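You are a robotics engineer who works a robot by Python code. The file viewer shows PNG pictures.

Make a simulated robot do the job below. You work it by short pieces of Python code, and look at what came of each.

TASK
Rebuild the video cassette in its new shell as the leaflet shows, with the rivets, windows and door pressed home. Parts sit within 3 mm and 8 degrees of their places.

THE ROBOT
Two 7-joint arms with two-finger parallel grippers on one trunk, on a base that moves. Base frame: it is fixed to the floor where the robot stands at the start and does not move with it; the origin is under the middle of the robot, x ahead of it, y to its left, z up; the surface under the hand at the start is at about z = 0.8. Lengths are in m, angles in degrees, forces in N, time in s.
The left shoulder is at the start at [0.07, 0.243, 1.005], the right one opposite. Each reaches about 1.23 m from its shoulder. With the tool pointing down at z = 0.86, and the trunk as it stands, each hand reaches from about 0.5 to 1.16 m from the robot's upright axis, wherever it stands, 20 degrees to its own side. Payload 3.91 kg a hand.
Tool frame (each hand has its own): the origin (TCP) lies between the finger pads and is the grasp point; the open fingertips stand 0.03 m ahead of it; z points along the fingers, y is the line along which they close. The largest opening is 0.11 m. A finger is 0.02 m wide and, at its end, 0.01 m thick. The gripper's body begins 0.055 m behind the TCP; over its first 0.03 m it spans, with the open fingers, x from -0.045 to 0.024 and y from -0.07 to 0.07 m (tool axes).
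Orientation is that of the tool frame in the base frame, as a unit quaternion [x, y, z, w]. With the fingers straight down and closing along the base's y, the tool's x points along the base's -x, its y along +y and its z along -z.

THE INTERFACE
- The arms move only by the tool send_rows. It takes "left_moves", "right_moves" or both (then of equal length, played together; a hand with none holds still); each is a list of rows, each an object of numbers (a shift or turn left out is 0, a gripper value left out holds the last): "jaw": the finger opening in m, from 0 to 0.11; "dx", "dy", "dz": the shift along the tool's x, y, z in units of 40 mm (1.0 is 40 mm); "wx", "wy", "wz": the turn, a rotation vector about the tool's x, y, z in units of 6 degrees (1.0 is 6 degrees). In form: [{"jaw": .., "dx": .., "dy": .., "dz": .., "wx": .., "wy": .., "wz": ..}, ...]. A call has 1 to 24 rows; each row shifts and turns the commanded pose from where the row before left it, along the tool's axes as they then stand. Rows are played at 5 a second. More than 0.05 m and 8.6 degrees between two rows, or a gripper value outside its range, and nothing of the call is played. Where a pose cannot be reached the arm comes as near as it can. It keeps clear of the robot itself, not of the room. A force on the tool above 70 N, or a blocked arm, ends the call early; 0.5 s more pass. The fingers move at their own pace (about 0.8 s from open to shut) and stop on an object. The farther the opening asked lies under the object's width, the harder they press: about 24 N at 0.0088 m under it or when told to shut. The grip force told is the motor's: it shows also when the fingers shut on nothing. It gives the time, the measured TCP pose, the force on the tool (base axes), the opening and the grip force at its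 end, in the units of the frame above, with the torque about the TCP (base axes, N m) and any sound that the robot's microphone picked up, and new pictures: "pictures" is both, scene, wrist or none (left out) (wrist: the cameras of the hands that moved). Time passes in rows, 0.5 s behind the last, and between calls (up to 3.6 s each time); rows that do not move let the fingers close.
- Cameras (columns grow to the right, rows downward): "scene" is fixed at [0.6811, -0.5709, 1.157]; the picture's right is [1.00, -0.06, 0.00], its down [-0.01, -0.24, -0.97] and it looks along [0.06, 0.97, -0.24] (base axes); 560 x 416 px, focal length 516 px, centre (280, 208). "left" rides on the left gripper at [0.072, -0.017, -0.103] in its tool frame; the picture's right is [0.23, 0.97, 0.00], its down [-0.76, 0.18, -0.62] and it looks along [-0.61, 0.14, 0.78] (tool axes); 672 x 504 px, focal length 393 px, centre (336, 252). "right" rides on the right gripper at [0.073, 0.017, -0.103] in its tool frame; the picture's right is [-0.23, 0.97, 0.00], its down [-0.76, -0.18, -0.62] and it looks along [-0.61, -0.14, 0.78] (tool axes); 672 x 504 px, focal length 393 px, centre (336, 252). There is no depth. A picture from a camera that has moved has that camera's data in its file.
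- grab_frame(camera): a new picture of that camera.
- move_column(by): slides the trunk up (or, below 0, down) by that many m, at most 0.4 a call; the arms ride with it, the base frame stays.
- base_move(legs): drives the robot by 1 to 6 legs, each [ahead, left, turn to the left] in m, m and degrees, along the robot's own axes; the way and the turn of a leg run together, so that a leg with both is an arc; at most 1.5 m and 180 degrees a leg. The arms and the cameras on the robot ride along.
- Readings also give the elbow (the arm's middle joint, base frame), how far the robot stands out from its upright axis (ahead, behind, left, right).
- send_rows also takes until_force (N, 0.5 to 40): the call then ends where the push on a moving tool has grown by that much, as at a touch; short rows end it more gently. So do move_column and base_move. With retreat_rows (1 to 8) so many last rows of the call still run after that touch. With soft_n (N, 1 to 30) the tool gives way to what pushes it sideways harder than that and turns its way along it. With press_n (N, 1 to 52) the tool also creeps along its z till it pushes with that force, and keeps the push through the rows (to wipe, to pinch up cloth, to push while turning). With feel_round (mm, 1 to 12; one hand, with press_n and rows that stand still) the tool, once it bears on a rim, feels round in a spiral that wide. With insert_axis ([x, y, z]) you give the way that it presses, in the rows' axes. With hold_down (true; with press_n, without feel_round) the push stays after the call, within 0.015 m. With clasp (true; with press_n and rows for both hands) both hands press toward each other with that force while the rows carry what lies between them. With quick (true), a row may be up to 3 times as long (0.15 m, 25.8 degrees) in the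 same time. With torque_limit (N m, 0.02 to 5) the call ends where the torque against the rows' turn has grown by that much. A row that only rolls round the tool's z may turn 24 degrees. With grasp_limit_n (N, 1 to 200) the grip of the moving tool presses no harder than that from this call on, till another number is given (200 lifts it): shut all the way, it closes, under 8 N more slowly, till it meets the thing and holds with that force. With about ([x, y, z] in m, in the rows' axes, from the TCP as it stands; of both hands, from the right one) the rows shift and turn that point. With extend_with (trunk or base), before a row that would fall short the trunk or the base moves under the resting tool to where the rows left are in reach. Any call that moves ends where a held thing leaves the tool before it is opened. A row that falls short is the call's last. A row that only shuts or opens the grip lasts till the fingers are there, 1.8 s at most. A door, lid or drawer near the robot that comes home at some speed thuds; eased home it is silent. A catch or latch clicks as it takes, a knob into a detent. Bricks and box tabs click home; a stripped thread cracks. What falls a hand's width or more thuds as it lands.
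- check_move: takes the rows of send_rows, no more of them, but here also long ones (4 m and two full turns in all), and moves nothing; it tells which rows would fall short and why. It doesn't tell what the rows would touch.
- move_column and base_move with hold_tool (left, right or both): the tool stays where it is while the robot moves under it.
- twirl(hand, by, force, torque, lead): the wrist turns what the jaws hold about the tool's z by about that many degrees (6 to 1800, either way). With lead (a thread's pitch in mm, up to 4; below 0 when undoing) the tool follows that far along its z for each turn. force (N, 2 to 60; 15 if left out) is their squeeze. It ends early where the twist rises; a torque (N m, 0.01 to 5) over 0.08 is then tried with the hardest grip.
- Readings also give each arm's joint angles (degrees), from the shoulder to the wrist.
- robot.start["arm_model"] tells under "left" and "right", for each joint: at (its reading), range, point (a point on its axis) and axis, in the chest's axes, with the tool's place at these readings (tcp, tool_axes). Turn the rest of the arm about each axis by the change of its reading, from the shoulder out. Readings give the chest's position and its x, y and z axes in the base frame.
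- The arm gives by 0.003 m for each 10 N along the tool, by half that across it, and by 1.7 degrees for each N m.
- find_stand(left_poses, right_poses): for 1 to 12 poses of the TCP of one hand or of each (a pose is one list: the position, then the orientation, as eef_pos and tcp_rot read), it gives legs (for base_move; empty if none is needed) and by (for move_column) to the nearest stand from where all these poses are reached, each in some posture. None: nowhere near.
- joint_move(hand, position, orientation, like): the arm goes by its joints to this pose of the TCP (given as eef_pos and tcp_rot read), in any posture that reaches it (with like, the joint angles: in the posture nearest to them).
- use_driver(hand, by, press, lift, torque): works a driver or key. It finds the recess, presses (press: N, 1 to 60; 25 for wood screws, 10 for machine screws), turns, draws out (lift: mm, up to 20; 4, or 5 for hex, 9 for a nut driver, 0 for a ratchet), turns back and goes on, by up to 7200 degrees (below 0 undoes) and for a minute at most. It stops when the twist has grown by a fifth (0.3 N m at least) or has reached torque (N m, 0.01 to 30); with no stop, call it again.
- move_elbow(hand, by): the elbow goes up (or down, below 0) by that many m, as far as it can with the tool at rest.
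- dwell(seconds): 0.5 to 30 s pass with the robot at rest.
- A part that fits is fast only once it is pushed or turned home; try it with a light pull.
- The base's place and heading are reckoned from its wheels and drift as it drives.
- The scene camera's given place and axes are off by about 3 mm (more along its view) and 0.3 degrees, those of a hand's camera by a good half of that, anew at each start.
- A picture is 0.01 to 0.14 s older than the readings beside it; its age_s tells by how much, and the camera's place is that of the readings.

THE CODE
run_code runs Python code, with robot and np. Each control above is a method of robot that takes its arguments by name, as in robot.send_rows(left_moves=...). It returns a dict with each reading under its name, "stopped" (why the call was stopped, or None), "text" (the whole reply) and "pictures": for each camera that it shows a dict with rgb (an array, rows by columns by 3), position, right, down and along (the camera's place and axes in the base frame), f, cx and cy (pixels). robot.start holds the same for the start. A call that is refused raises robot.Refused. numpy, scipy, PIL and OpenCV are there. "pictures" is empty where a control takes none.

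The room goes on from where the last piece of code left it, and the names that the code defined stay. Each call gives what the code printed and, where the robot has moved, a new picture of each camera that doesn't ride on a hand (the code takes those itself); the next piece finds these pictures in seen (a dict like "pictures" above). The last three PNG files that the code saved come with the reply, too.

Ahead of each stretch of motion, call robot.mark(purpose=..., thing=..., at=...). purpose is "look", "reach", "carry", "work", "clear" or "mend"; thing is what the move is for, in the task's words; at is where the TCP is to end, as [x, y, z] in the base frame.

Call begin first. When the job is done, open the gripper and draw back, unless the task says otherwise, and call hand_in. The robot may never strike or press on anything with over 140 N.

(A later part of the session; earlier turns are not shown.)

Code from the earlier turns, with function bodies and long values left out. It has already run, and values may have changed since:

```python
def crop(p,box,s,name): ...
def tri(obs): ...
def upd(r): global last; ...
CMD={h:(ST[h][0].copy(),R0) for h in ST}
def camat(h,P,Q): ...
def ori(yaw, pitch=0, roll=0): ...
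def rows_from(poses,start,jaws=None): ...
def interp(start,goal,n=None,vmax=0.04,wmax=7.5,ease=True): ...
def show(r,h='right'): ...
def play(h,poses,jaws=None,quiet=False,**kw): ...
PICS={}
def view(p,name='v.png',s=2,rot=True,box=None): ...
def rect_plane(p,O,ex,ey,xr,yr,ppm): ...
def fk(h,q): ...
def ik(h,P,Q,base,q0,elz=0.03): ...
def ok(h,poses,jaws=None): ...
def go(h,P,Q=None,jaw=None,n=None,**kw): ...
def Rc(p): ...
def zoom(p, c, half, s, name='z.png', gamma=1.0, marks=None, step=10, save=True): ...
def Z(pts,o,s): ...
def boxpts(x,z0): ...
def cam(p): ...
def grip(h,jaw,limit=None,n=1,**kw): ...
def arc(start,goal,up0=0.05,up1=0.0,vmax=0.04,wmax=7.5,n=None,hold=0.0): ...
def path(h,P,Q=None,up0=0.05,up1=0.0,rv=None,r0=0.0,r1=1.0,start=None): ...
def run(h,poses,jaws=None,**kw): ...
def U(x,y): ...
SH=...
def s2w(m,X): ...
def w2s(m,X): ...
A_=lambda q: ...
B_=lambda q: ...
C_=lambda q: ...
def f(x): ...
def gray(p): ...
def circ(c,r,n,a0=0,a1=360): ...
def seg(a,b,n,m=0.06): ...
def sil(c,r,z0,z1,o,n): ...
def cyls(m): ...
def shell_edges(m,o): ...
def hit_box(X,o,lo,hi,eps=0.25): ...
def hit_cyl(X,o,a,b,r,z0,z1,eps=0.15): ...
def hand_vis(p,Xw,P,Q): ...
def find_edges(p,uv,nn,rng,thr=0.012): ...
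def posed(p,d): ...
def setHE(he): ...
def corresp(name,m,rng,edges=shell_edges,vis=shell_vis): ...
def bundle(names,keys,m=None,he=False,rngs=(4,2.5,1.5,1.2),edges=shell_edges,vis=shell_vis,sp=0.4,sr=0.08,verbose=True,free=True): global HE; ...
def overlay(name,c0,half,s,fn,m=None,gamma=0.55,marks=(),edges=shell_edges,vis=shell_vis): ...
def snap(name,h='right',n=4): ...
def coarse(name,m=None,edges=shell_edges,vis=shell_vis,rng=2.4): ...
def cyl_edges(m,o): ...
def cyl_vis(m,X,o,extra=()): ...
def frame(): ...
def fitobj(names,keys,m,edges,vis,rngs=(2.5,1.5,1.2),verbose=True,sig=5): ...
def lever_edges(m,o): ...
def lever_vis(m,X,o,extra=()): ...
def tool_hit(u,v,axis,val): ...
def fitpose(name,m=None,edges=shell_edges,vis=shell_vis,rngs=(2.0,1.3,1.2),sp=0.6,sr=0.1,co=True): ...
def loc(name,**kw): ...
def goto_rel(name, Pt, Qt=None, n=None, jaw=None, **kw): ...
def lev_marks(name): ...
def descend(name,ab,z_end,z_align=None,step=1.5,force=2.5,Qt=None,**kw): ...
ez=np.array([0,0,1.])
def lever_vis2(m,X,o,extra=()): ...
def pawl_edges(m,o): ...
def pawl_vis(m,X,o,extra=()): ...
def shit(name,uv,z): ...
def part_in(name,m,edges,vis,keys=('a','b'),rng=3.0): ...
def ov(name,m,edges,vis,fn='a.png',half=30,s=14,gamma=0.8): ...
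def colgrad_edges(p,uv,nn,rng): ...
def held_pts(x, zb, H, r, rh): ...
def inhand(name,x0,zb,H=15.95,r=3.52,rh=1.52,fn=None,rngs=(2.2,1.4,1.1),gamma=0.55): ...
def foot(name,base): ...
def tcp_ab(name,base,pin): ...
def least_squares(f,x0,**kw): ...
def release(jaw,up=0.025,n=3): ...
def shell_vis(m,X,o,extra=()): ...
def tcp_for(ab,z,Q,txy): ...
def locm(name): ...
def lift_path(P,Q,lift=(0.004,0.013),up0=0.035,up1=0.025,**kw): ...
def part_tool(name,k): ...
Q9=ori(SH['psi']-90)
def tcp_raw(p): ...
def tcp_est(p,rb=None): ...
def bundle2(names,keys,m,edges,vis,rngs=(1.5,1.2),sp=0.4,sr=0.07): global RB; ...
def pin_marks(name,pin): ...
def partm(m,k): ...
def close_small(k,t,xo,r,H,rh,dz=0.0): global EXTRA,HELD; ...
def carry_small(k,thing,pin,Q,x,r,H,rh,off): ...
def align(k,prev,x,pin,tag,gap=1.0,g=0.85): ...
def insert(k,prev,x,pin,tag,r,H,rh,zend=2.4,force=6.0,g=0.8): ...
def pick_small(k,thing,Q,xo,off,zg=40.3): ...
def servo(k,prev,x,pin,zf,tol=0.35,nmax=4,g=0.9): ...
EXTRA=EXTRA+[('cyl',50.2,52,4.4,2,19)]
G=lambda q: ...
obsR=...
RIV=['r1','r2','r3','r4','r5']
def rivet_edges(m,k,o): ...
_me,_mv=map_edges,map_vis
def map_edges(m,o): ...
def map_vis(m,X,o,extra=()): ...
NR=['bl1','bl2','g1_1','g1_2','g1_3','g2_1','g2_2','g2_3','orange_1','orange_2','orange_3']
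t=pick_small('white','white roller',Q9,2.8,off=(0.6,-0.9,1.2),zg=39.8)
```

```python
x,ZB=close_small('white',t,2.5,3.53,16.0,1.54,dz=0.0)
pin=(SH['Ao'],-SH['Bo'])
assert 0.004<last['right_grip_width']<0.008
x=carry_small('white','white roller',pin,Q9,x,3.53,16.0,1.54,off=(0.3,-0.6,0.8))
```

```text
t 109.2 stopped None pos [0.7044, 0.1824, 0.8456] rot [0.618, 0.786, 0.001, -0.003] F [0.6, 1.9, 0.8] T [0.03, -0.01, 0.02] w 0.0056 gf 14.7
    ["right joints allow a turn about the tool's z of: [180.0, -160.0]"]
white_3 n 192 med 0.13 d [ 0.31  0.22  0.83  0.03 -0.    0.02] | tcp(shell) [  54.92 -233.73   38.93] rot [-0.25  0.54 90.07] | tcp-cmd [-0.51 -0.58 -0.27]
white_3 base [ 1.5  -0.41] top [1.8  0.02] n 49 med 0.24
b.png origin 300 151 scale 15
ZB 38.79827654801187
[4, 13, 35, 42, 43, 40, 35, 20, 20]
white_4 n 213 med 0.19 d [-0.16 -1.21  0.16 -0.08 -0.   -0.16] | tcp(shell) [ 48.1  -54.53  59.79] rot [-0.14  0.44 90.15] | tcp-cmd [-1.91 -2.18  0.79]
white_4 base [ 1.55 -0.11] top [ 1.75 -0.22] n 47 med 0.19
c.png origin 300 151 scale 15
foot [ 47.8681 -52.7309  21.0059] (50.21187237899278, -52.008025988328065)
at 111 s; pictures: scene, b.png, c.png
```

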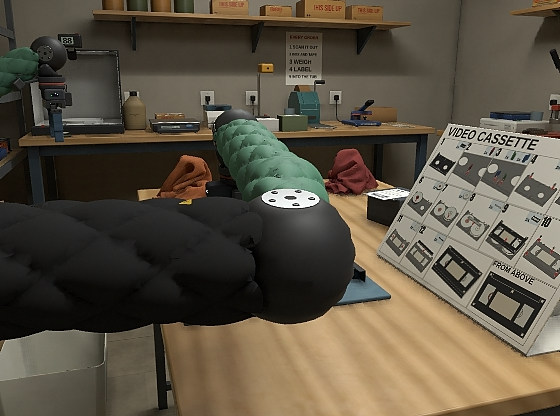

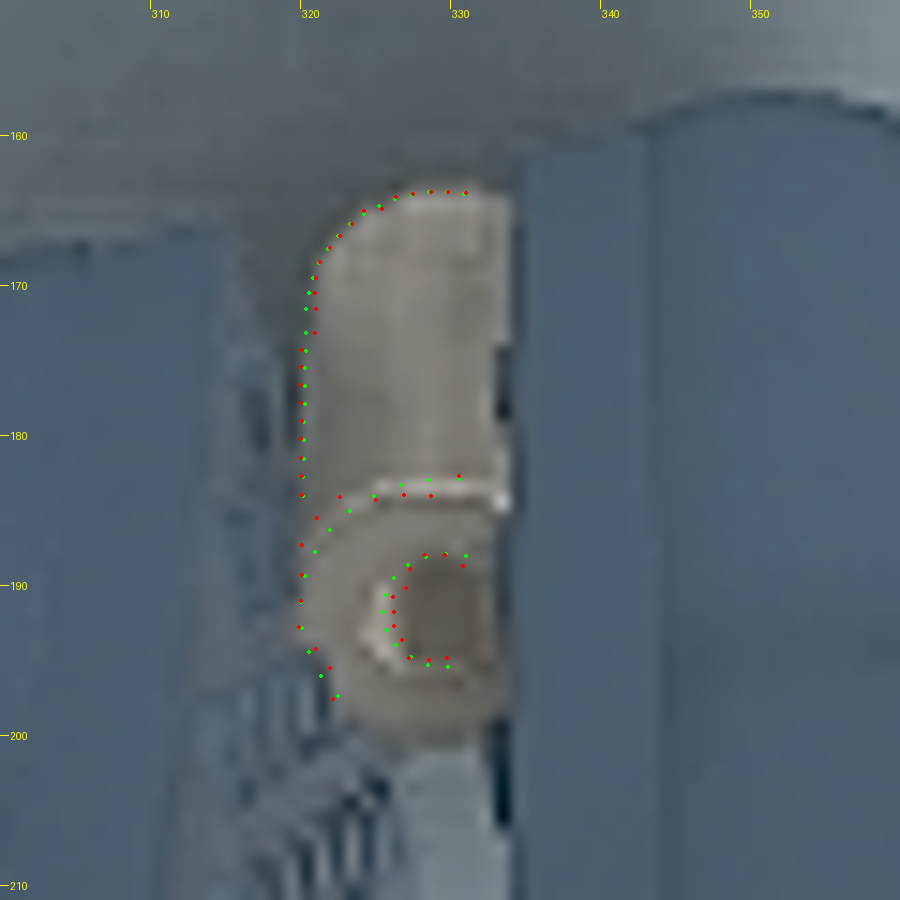

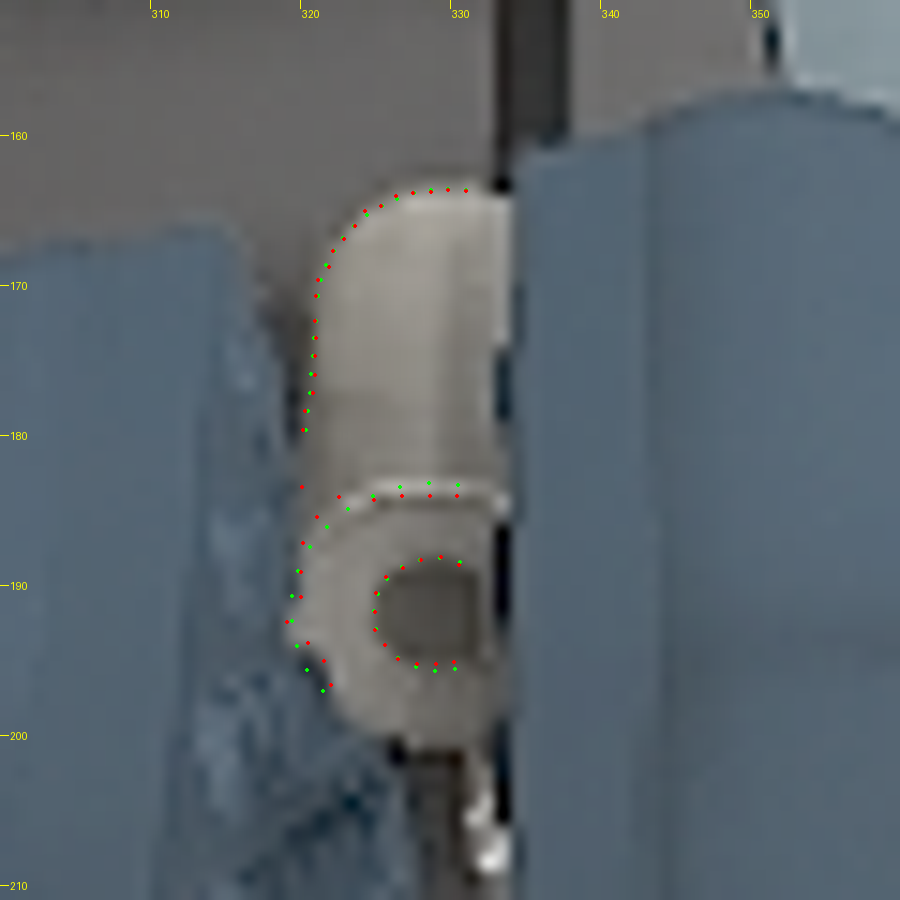

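```python
ZB=39.0; x=np.array([1.55,-0.12,1.7,-0.2]); pin2=(pin[0]-0.1,pin[1]-0.2)
e=align('white','white_4',x,pin2,'_5',gap=0.6)
prev,good=servo('white','white_5',x,pin2,16.4)
if good: res=insert('white',prev,x,pin2,'_6',3.53,16.0,1.54,zend=2.6,force=5,g=0.5)
```

```text
white_5 n 213 med 0.18 d [-0.74 -0.6  -0.23 -0.02 -0.05 -0.16] | tcp(shell) [ 51.46 -54.    55.5 ] rot [-0.2   0.46 90.16] | tcp-cmd [-0.53 -1.76  0.7 ]
t 112.3 foot [ 51.2319 -52.1637  16.5168] err [1.12 0.04]
white_s73 n 212 med 0.19 d [ 0.03 -0.86  0.64 -0.07  0.   -0.15] | tcp(shell) [ 51.01 -53.86  55.67] rot [-0.08  0.46 90.16] | tcp-cmd [-0.03 -1.45  0.87]
t 112.8 foot [ 50.7324 -52.0764  16.6829] err [0.62 0.13] F [0.4, -0.3, -0.5]
white_s74 n 210 med 0.18 d [ 0.39 -1.2  -0.8   0.   -0.06 -0.18] | tcp(shell) [ 49.87 -54.22  55.8 ] rot [-0.21  0.38 90.15] | tcp-cmd [-0.54 -1.82  0.99]
t 113.5 foot [ 49.6832 -52.4087  16.81  ] err [-0.43 -0.2 ] F [-0.1, 0.8, -0.4]
white_s75 n 209 med 0.19 d [-0.37 -0.98 -0.39 -0.04 -0.01 -0.16] | tcp(shell) [ 49.72 -53.75  55.81] rot [-0.14  0.41 90.13] | tcp-cmd [-1.13 -1.66  1.  ]
t 113.9 foot [ 49.4868 -51.9571  16.8192] err [-0.63  0.25] F [0.2, -0.3, 0.2]
white_s76 n 213 med 0.17 d [-0.98 -1.24 -0.77  0.01 -0.05 -0.17] | tcp(shell) [ 50.49 -53.63  56.24] rot [-0.23  0.42 90.15] | tcp-cmd [-1.01 -1.29  1.44]
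t 114.4 foot [ 50.2908 -51.8015  17.2531] err [0.18 0.41] F [0.6, 0.0, -0.8]
at 114 s; pictures: scene
```

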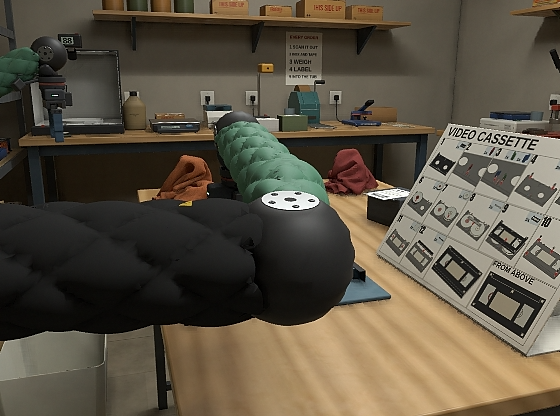

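```python
res=insert('white',prev,x,pin2,'_6',3.53,16.0,1.54,zend=2.6,force=5,g=0.7)
```

```text
t 115.9 stopped stopped in row 5 (right hand): the force on the tool changed by as much as was asked; the commanded pose now lies on the row's line, as far along as the tool got pos [0.6599, 0.3581, 0.8621] rot [0.617, 0.787, 0.001, -0.003] F [0.1, -0.6, 2.0] T [0.02, 0.01, 0.0] w 0.0056 gf 14.9
    ["right joints allow a turn about the tool's z of: [170.0, -160.0]", "stopped in row 5 (right hand): the force on the tool changed by as much as was asked; the commanded pose now lies on the row's line, as far along as the tool got"]
white_6 n 214 med 0.19 d [ 0.43 -0.72 -0.17 -0.05 -0.03 -0.18] | tcp(shell) [ 51.83 -53.21  54.98] rot [-0.13  0.41 90.13] | tcp-cmd [-0.27 -0.81  0.47]
foot [ 51.594  -51.4279  15.9892] pin (50.11187237899278, -52.20802598832807)
white_6 base [1.67 0.07] top [ 1.68 -0.2 ] n 49 med 0.22
b.png origin 300 151 scale 15
at 116 s; pictures: scene, b.png
```

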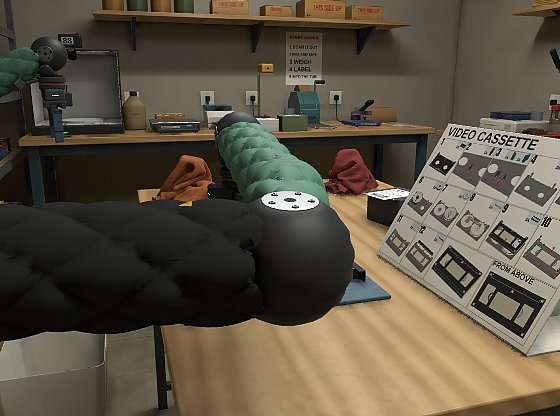

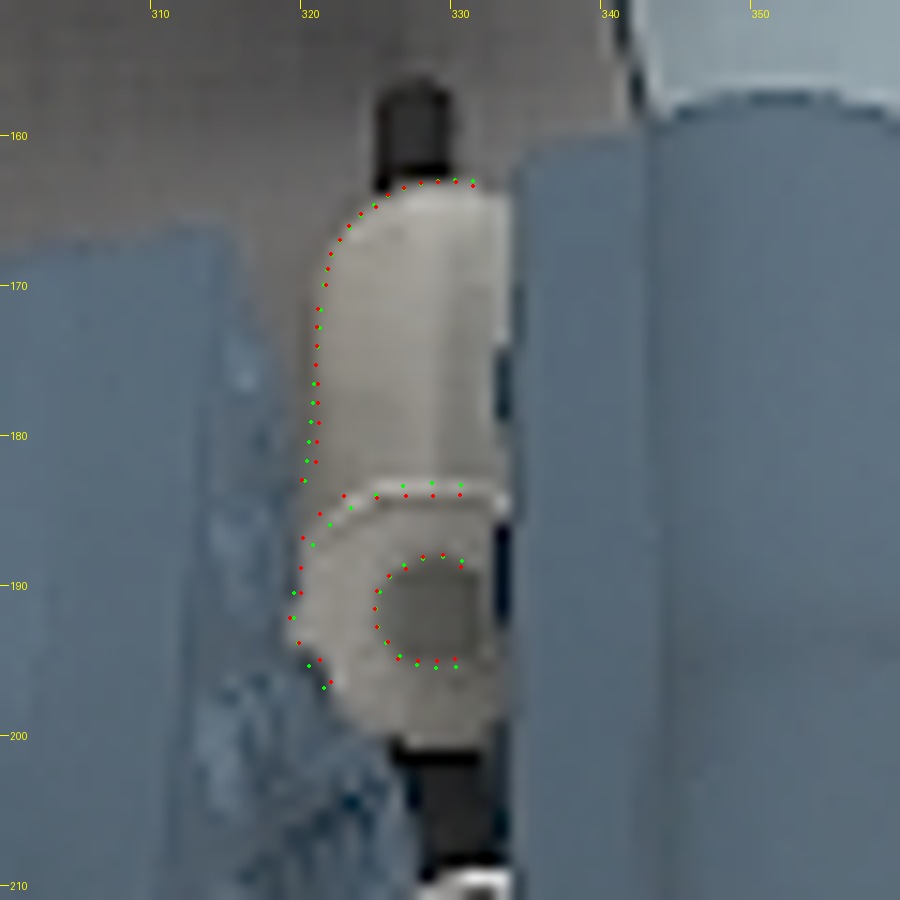

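```python
cur=w2s(SH,PICS['white_6']['pose'][0])[0]; ab=tcp_ab('white_6',(1.6,-0.05,ZB),pin2); print(ab-cur[:2])
res=descend('white_6',ab,2.6+ZB,z_align=cur[2]+0.6,step=1.2,force=5)
loc('white_7',vis=shell_vis); print('foot',foot('white_7',(x[0],x[1],ZB)),'pin',pin)
inhand('white_7',x,ZB,r=3.53,rh=1.54,H=16,fn='b.png',gamma=0.6)
```

```text
[-1.5523 -0.83  ]
t 117.4 stopped stopped in row 5 (right hand): the force on the tool changed by as much as was asked; the commanded pose now lies on the row's line, as far along as the tool got pos [0.6576, 0.356, 0.8614] rot [0.617, 0.787, 0.001, -0.003] F [-0.5, -0.2, 0.1] T [0.01, 0.02, 0.0] w 0.0056 gf 14.8
    ["right joints allow a turn about the tool's z of: [170.0, -160.0]", "stopped in row 5 (right hand): the force on the tool changed by as much as was asked; the commanded pose now lies on the row's line, as far along as the tool got"]
white_7 n 214 med 0.17 d [ 0.43 -0.48 -0.03 -0.02 -0.03 -0.13] | tcp(shell) [ 50.16 -54.39  54.29] rot [-0.18  0.41 90.13] | tcp-cmd [ 0.68 -0.25  0.49]
foot [ 49.9411 -52.5808  15.3032] pin (50.21187237899278, -52.008025988328065)
white_7 base [1.65 0.07] top [ 1.66 -0.23] n 49 med 0.16
b.png origin 300 151 scale 15
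at 117 s; pictures: scene, b.png
```

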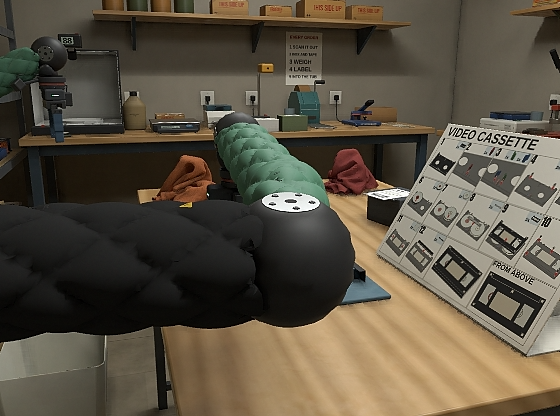

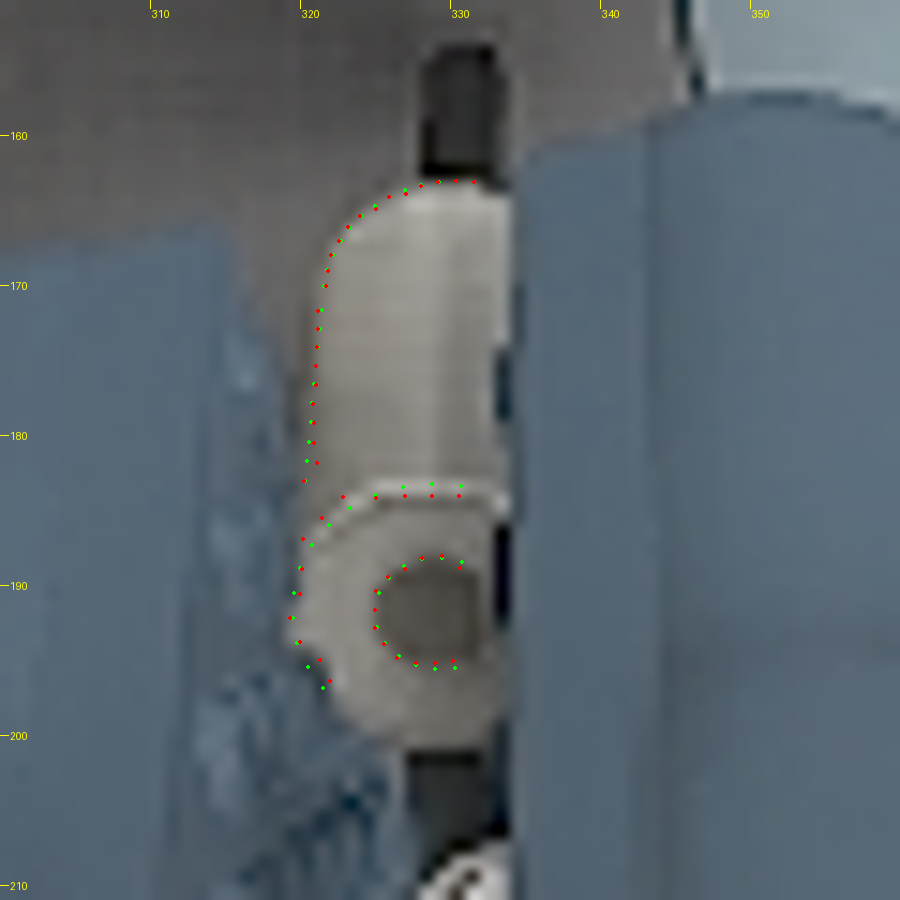

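```python
cur=w2s(SH,PICS['white_7']['pose'][0])[0]
res=descend('white_7',(cur[0]+0.1,cur[1]+0.55),2.6+ZB,z_align=cur[2]+0.05,step=1.2,force=6)
loc('white_8',vis=shell_vis); print('foot',foot('white_8',(x[0],x[1],ZB)),'pin',pin)
inhand('white_8',x,ZB,r=3.53,rh=1.54,H=16,fn='b.png',gamma=0.6)
```

```text
t 120.0 stopped None pos [0.6581, 0.3573, 0.8487] rot [0.617, 0.787, 0.0, -0.003] F [-0.3, 0.3, -0.2] T [-0.02, 0.04, 0.03] w 0.0056 gf 15.4
    ["right joints allow a turn about the tool's z of: [170.0, -160.0]"]
white_8 n 211 med 0.18 d [ 0.18 -0.5   0.18 -0.02 -0.05 -0.01] | tcp(shell) [ 50.29 -54.15  41.84] rot [-0.11  0.47 90.05] | tcp-cmd [ 0.78 -0.55  0.73]
foot [ 50.0141 -52.3511   2.8497] pin (50.21187237899278, -52.008025988328065)
white_8 base [ 1.62 -0.14] top [ 1.64 -0.22] n 49 med 0.21
b.png origin 300 151 scale 15
at 120 s; pictures: scene, b.png
```

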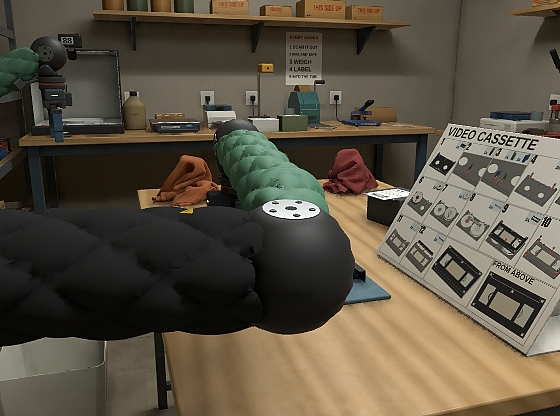

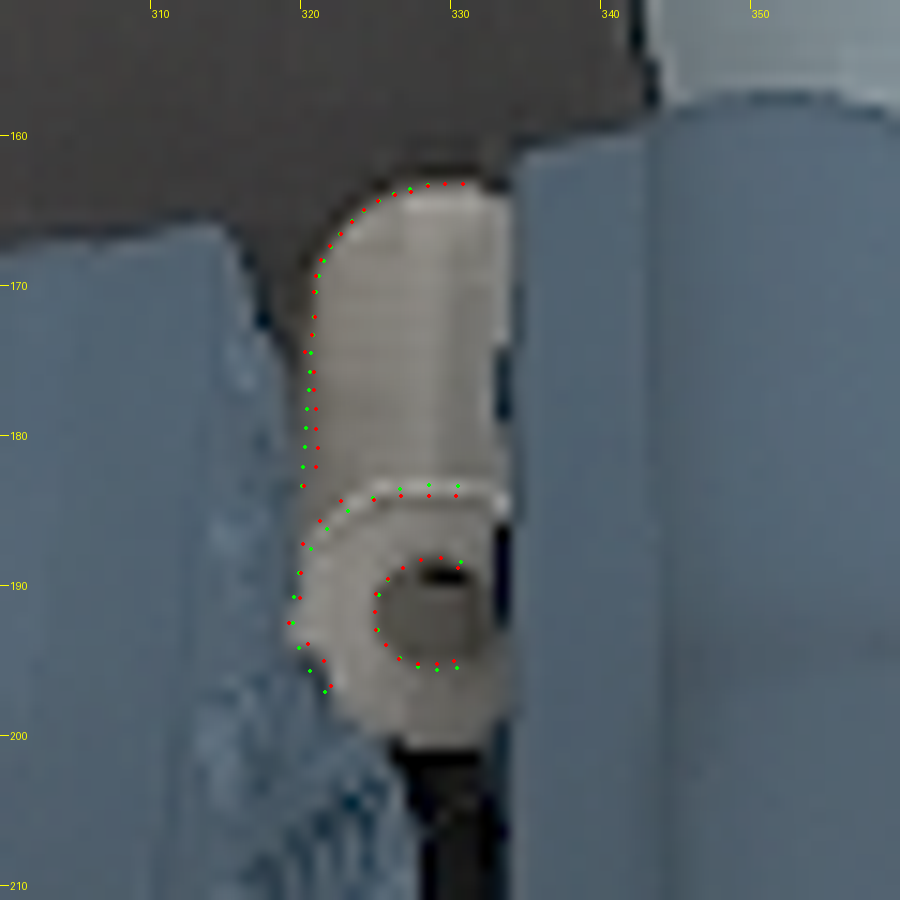

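```python
robot.mark(purpose='clear',thing='white roller',at=(CMD['right'][0]+ez*0.018).tolist())
r=release(0.015,0.018,n=2)
HELD=[]; EXTRA=EXTRA+[('cyl',50.2,-52,4.4,2,19)]
loc('wh_10',vis=shell_vis)
m=dict(partm(SH,'white'),a=50.2,b=-52,zb=2.3); fitobj(['wh_10'],['a','b'],m,cyl_edges,cyl_vis); ov('wh_10',m,cyl_edges,cyl_vis,'c.png',gamma=0.6)
print('white nub',shit('red2',U(1467,731),21),'red nub',shit('sh1',U(18,808),21))
zoom(PICS['red2'],(95,70),(95,70),7,'a.png',gamma=0.8,step=20)
zoom(PICS['sh1'],(608,160),(64,160),3,'b.png',gamma=0.8,step=20)
```

```text
t 121.8 stopped None pos [0.6579, 0.3565, 0.8657] rot [0.617, 0.787, 0.0, -0.003] F [0.1, -0.2, 0.0] T [-0.02, -0.03, -0.01] w 0.0147 gf 0.0
    ["right joints allow a turn about the tool's z of: [170.0, -160.0]"]
wh_10 n 221 med 0.19 d [ 0.48  0.08  0.34 -0.07 -0.02 -0.04] | tcp(shell) [ 51.07 -53.65  58.52] rot [ 0.01  0.43 90.05] | tcp-cmd [ 1.42  0.13 -0.6 ]
{'a': 50.61, 'b': -52.0} [(68, np.float64(0.17))]
c.png origin 300 132 scale 14
white nub [170.684  191.5013  21.    ] red nub [ -9.7488 198.9454  21.    ]
a.png origin 0 0 scale 7
b.png origin 544 0 scale 3
at 122 s; pictures: scene, c.png, a.png, b.png
```

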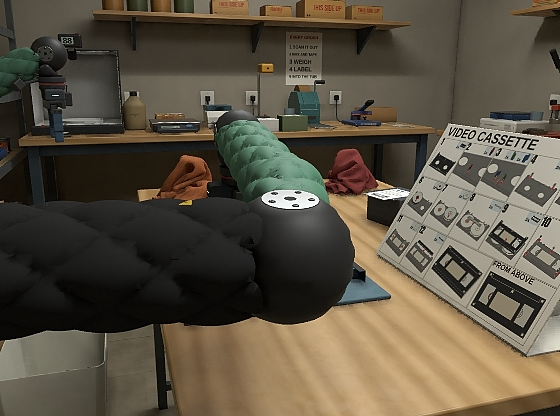

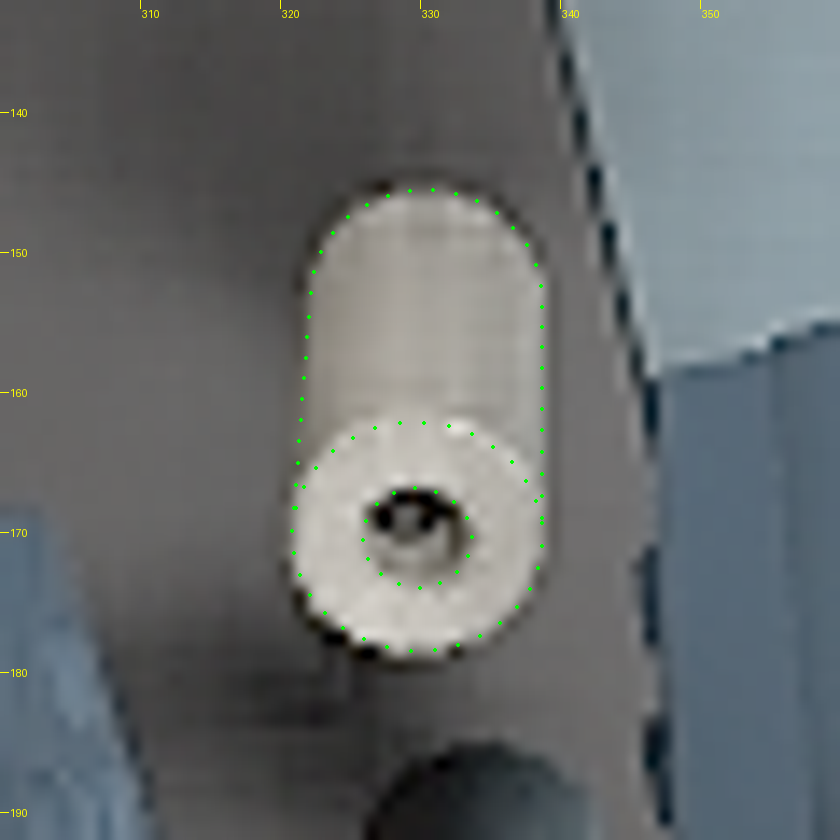

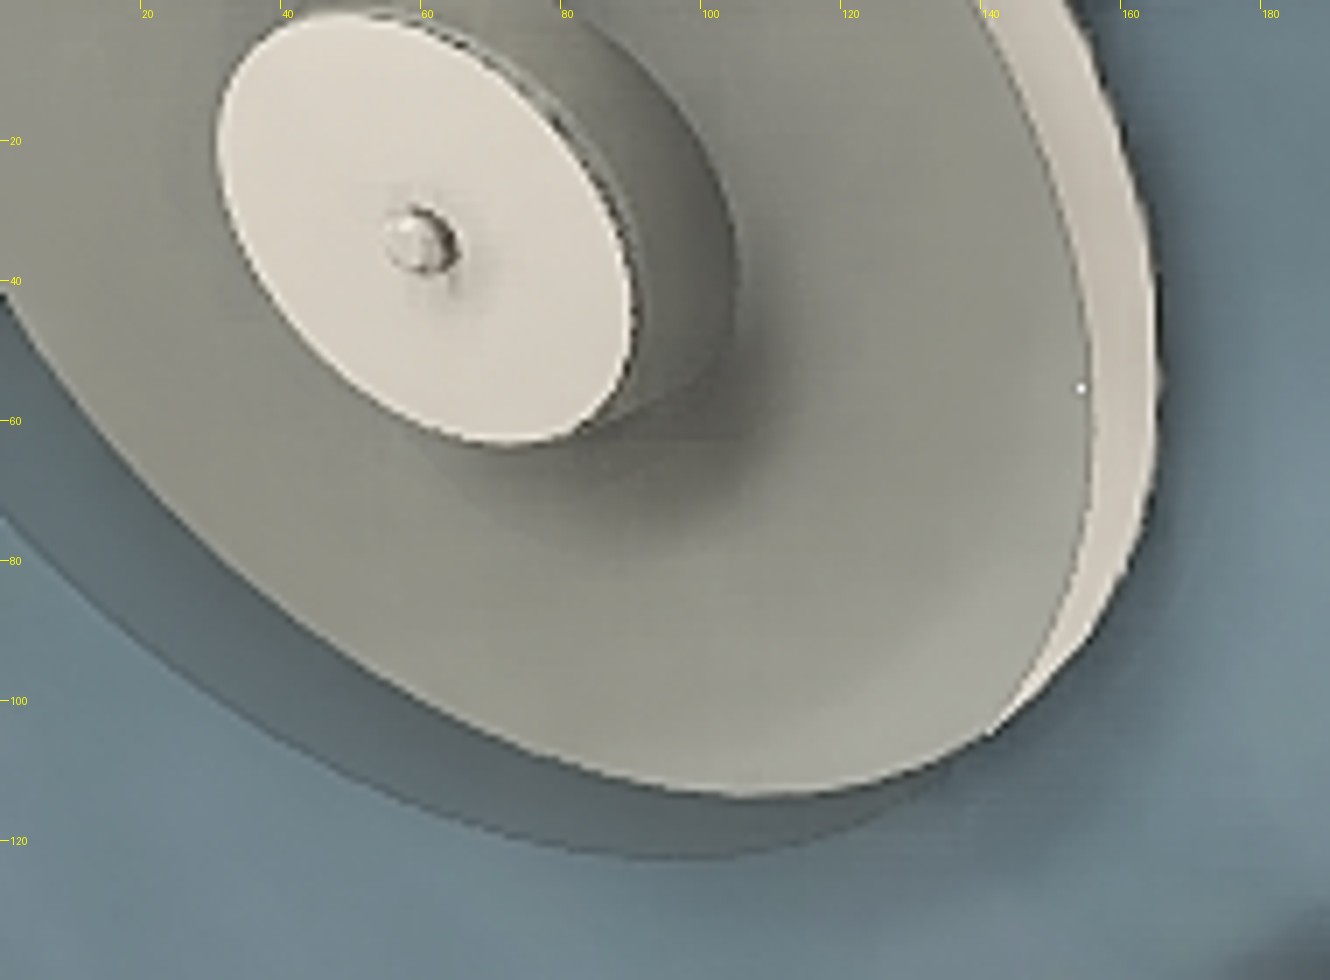

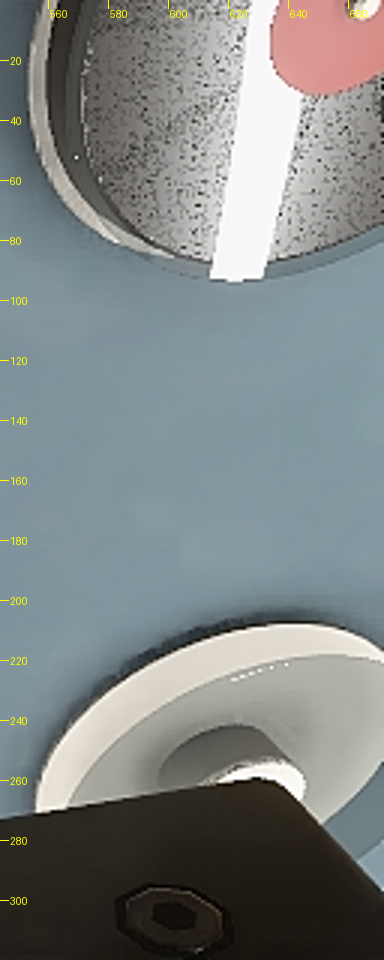

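```python
Q0=ori(SH['psi'])
robot.mark(purpose='reach',thing='full reel (red hub)',at=s2w(SH,[-10,200,42])[0].tolist())
poses=path('right',s2w(SH,[-10,199.5,72])[0],Q0,up0=0.02,up1=0.02); print(len(poses))
r=run('right',poses,jaws=0.108)
snap('re1'); view(PICS['re1'],'a.png',2.4,box=(0,0,672,340))
```

```text
14
t 125.2 stopped None pos [0.54, 0.5887, 0.8782] rot [-0.121, 0.993, -0.003, -0.001] F [-0.1, 0.2, 0.0] T [0.04, 0.02, 0.02] w 0.1082 gf 0.1
    ["right joints allow a turn about the tool's z of: [260.0, -80.0]"]
at 125 s; pictures: scene, a.png
```

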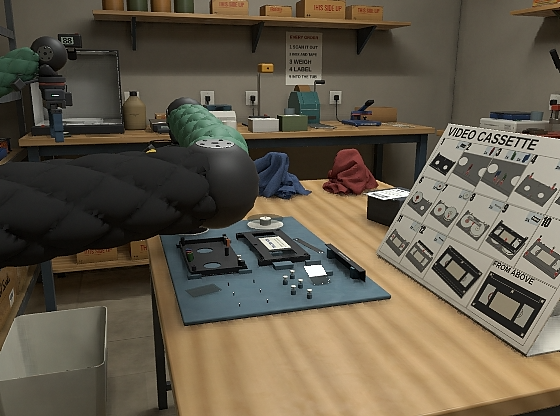

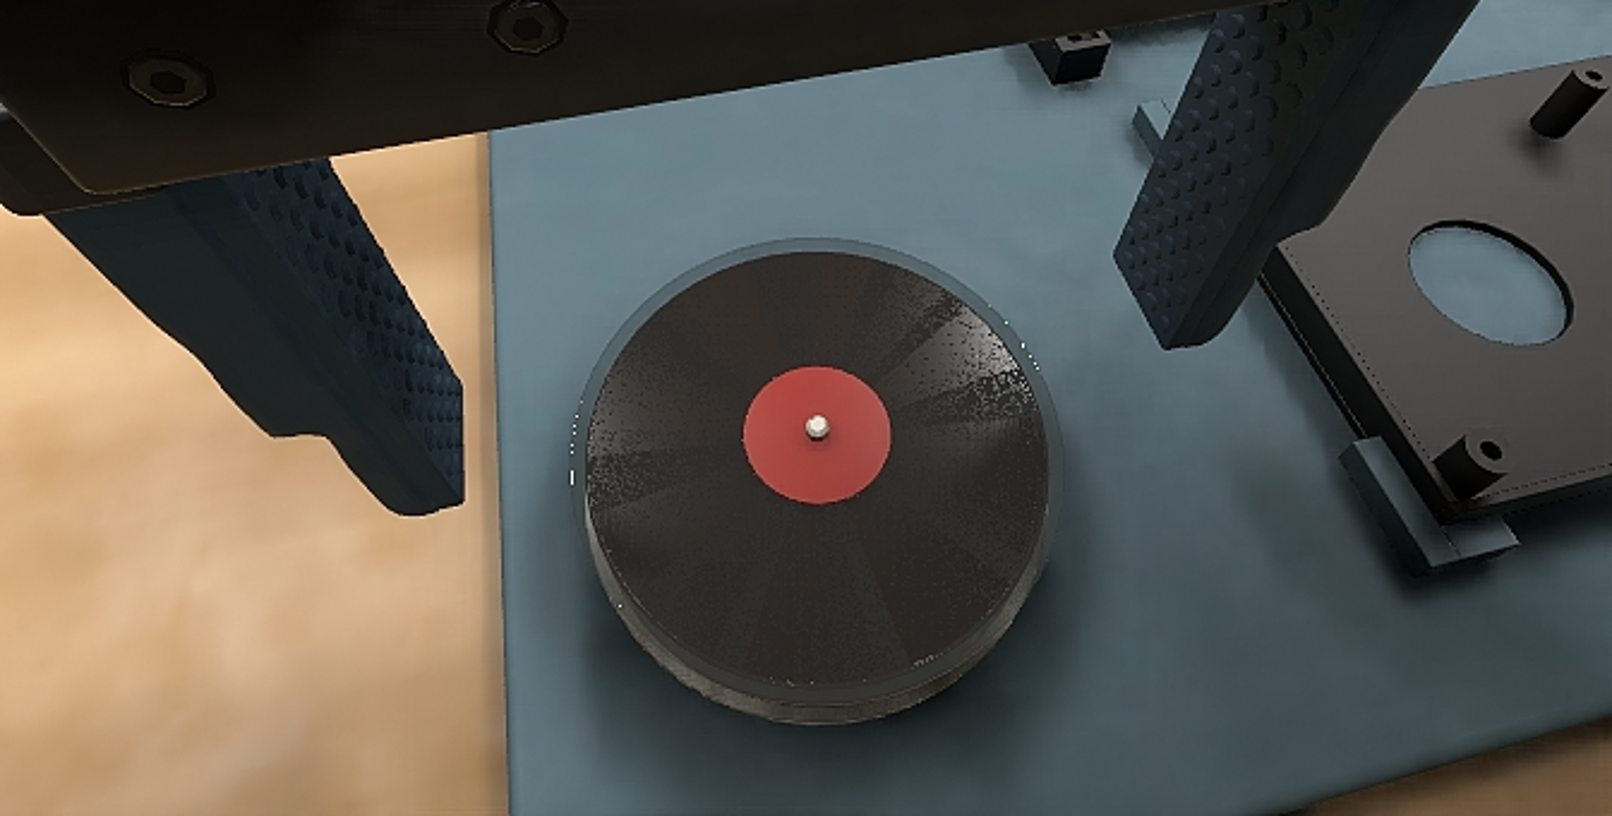

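```python
fitpose('re1',vis=shell_vis)
def reel_edges(m,o):
    c=(m['a'],m['b'])
    E=[circ(c+(m['zh'],),m['rhub'],48),circ(c+(m['zt'],),m['Rt'],90),circ(c+(m['zf'],),m['Rf'],90),circ(c+(m['zp'],),m['Rp_'],90)]
    return np.vstack([e[0] for e in E]),np.vstack([e[1] for e in E])
def reel_vis(m,X,o,extra=()):
    i=np.arange(len(X)); v=np.ones(len(X),bool)
    if m['full']: v&=~((i>=138)&(i<228)&hit_cyl(X,o,m['a'],m['b'],m['Rp_']+0.8,m['zf'],m['zp'],0))
    else:
        v&=~((i>=228)&hit_cyl(X,o,m['a'],m['b'],m['Rp_'],m['zp'],m['zh'],0.05))
    return v
c=cam(PICS['re1']); print(tri([(c,*U(817,424)),(cam(PICS['sh1']),*U(16,808))]),w2s(SH,tri([(c,*U(817,424)),(cam(PICS['sh1']),*U(16,808))])[0]))
print(shit('re1',U(817,434),19),shit('re1',U(743,434),19),shit('re1',U(817,238),19),shit('re1',U(817,702),19),shit('re1',U(817,725),3))
RR=dict(frame(),a=-10.3,b=199.8,zb=0,zh=19.,rhub=13.,zt=19.,Rt=42.5,zf=3.,Rf=42.5,zp=18.,Rp_=40.,full=True)
overlay('re1',(331,140),(115,115),4,'a.png',RR,0.7,edges=reel_edges,vis=reel_vis)
RW=dict(RR,a=170.7,b=191.5,full=False,zp=3.,Rp_=13.)
overlay('red2',(95,70),(95,70),7,'b.png',RW,0.8,edges=reel_edges,vis=reel_vis)
```

```text
re1 n 173 med 0.17 d [ 0.41  0.12  0.18 -0.06 -0.03  0.01] | tcp(shell) [ -9.38 200.29  71.29] rot [ 0.39  0.24 -0.1 ] | tcp-cmd [ 0.42  0.92 -0.71]
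(array([0.5409, 0.5888, 0.828 ]), [array([-0.2, -0.5]), array([0.1, 0.5])]) [[ -9.1277 199.786   20.3665]]
[-10.0974 200.0696  19.    ] [ -7.2041 212.7519  19.    ] [ 31.7389 190.0828  19.    ] [-51.501  209.9531  19.    ] [-51.817  209.7767   3.    ]
a.png origin 216 25 scale 4
b.png origin 0 0 scale 7
at 125 s; pictures: a.png, b.png
```

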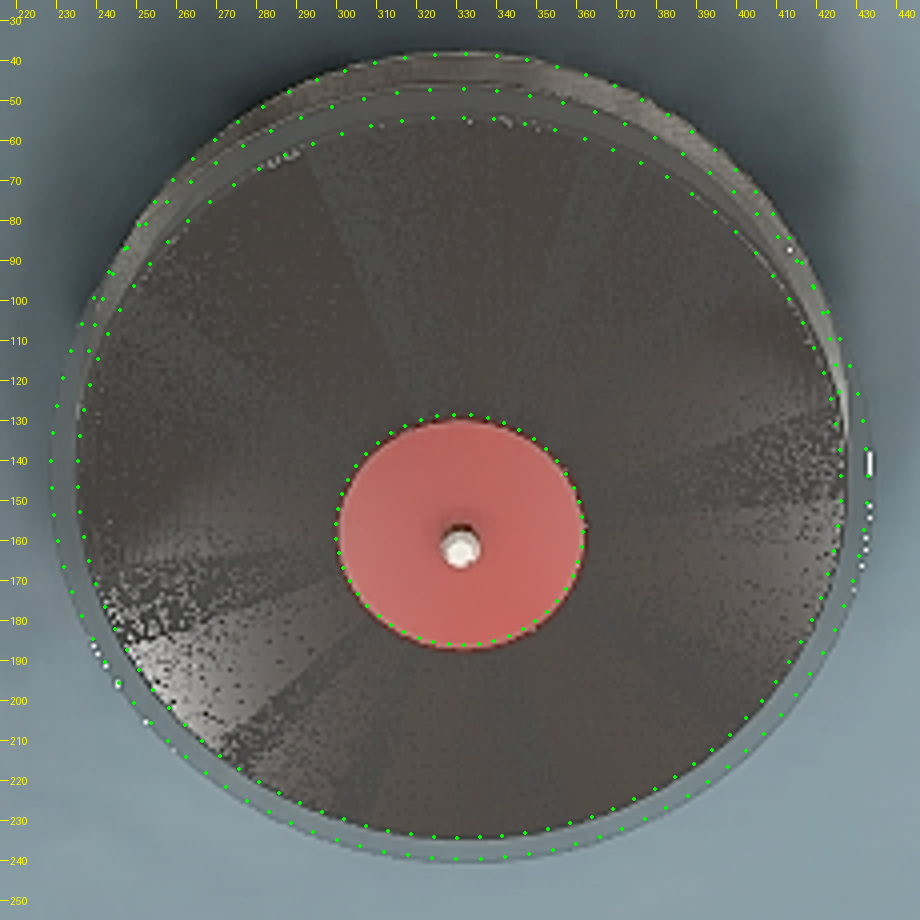

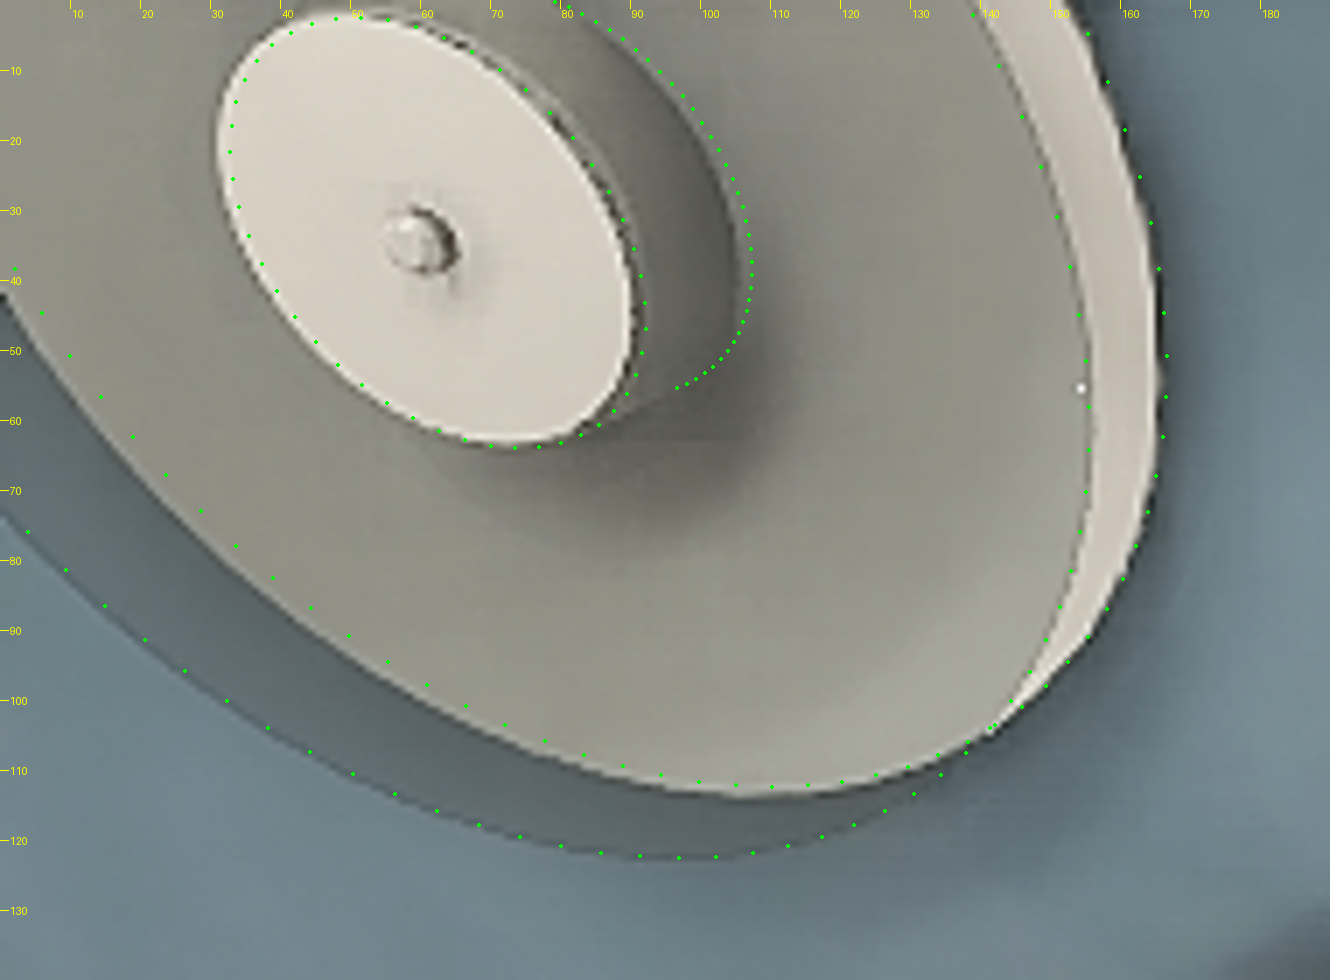

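```python
RR.update(a=-10.0,b=200.0,Rt=42.9,Rf=42.9,zt=18.8)
fitobj(['re1','sh1'],['a','b','zh','rhub','zt','Rt','zf','Rf','zp','Rp_'],RR,reel_edges,reel_vis,rngs=(2.5,1.5,1.2))
RW.update(a=171,b=191.8,zf=4,zp=4)
fitobj(['red2','sh1'],['a','b','zh','rhub','zt','Rt','zf','Rf','zp','Rp_'],RW,reel_edges,reel_vis,rngs=(2.5,1.5,1.2))
overlay('re1',(331,100),(115,70),6,'a.png',RR,0.6,edges=reel_edges,vis=reel_vis)
crop(PICS['S1'],(165,210,290,240),12,'b.png')
```

```text
{'a': -9.88, 'b': 199.88, 'zh': 19.35, 'rhub': 12.92, 'zt': 18.63, 'Rt': 43.19, 'zf': 2.48, 'Rf': 43.05, 'zp': 16.92, 'Rp_': 40.81} [(234, np.float64(0.12)), (77, np.float64(0.34))]
{'a': 169.3, 'b': 192.05, 'zh': 18.18, 'rhub': 12.98, 'zt': 17.05, 'Rt': 43.63, 'zf': 3.16, 'Rf': 43.21, 'zp': 3.58, 'Rp_': 13.63} [(152, np.float64(0.11)), (85, np.float64(0.09))]
a.png origin 216 30 scale 6
at 125 s; pictures: a.png, b.png
```

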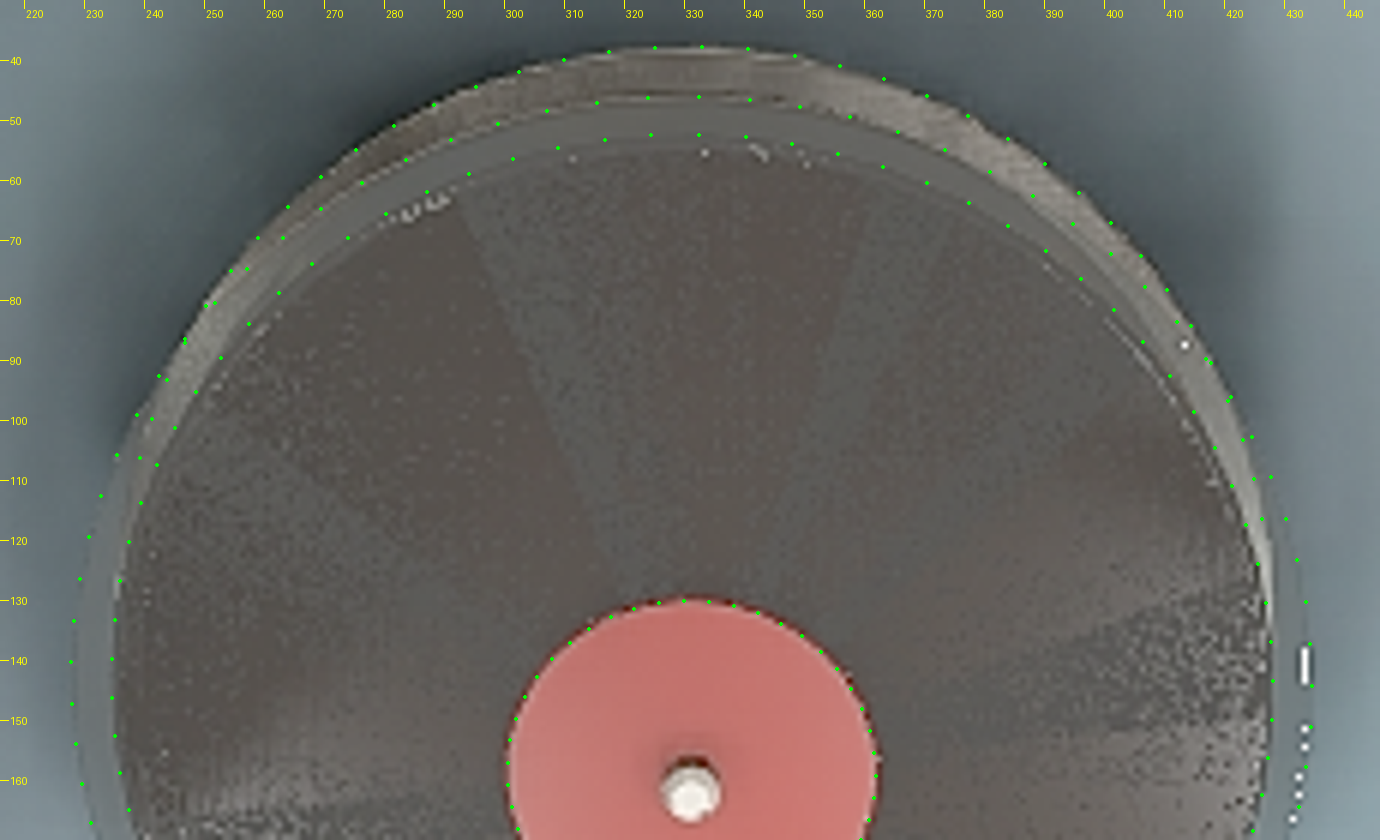

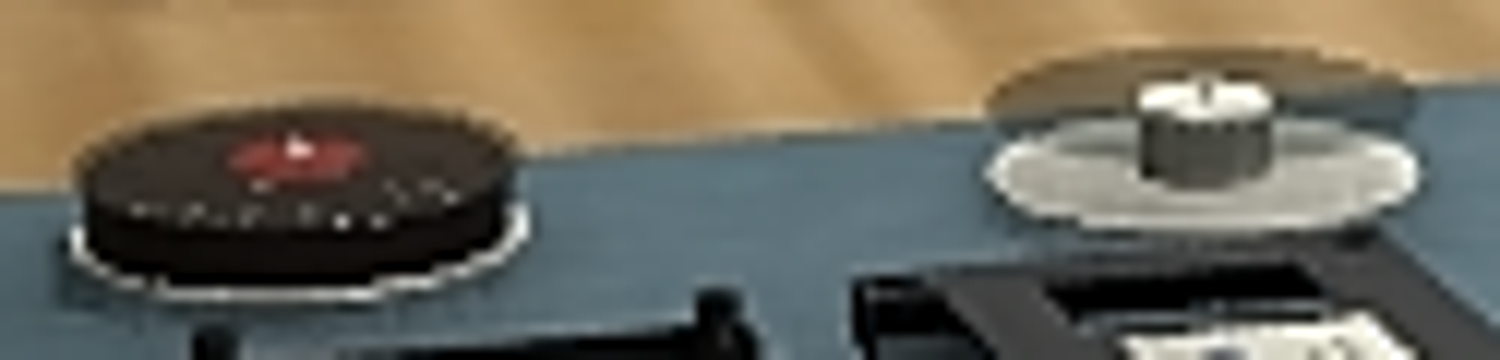

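```python
Pt=tcp_for((RR['a'],RR['b']),43.3,Q0,(0,-0.25))
r=goto_rel('re1',Pt,Q0,n=4,jaw=0.097)
snap('re2'); PICS['re2']['d']=np.zeros(6)
fitpose('re2',m=RR,edges=reel_edges,vis=reel_vis)
P,Q=PICS['re2']['pose']; print('reel in tool',Q.inv().apply(s2w(SH,[RR['a'],RR['b'],18.6])[0]-P)*1000)
overlay('re2',(336,160),(336,160),2,'a.png',RR,0.7,edges=reel_edges,vis=reel_vis)
```

```text
t 126.4 stopped None pos [0.5404, 0.5889, 0.8503] rot [-0.116, 0.993, 0.0, -0.001] F [-0.5, 0.1, 0.7] T [-0.01, -0.01, -0.02] w 0.0972 gf 0.1
    ["right joints allow a turn about the tool's z of: [260.0, -80.0]"]
re2 n 226 med 0.13 d [ 0.61 -0.51  0.18  0.01  0.04 -0.  ] | tcp(shell) [ -9.81 199.7   42.67] rot [0.03 0.23 0.44] | tcp-cmd [ 0.6   0.52 -1.34]
reel in tool [-0.0175  0.1941 24.0659]
a.png origin 0 0 scale 2
at 126 s; pictures: scene, a.png
```

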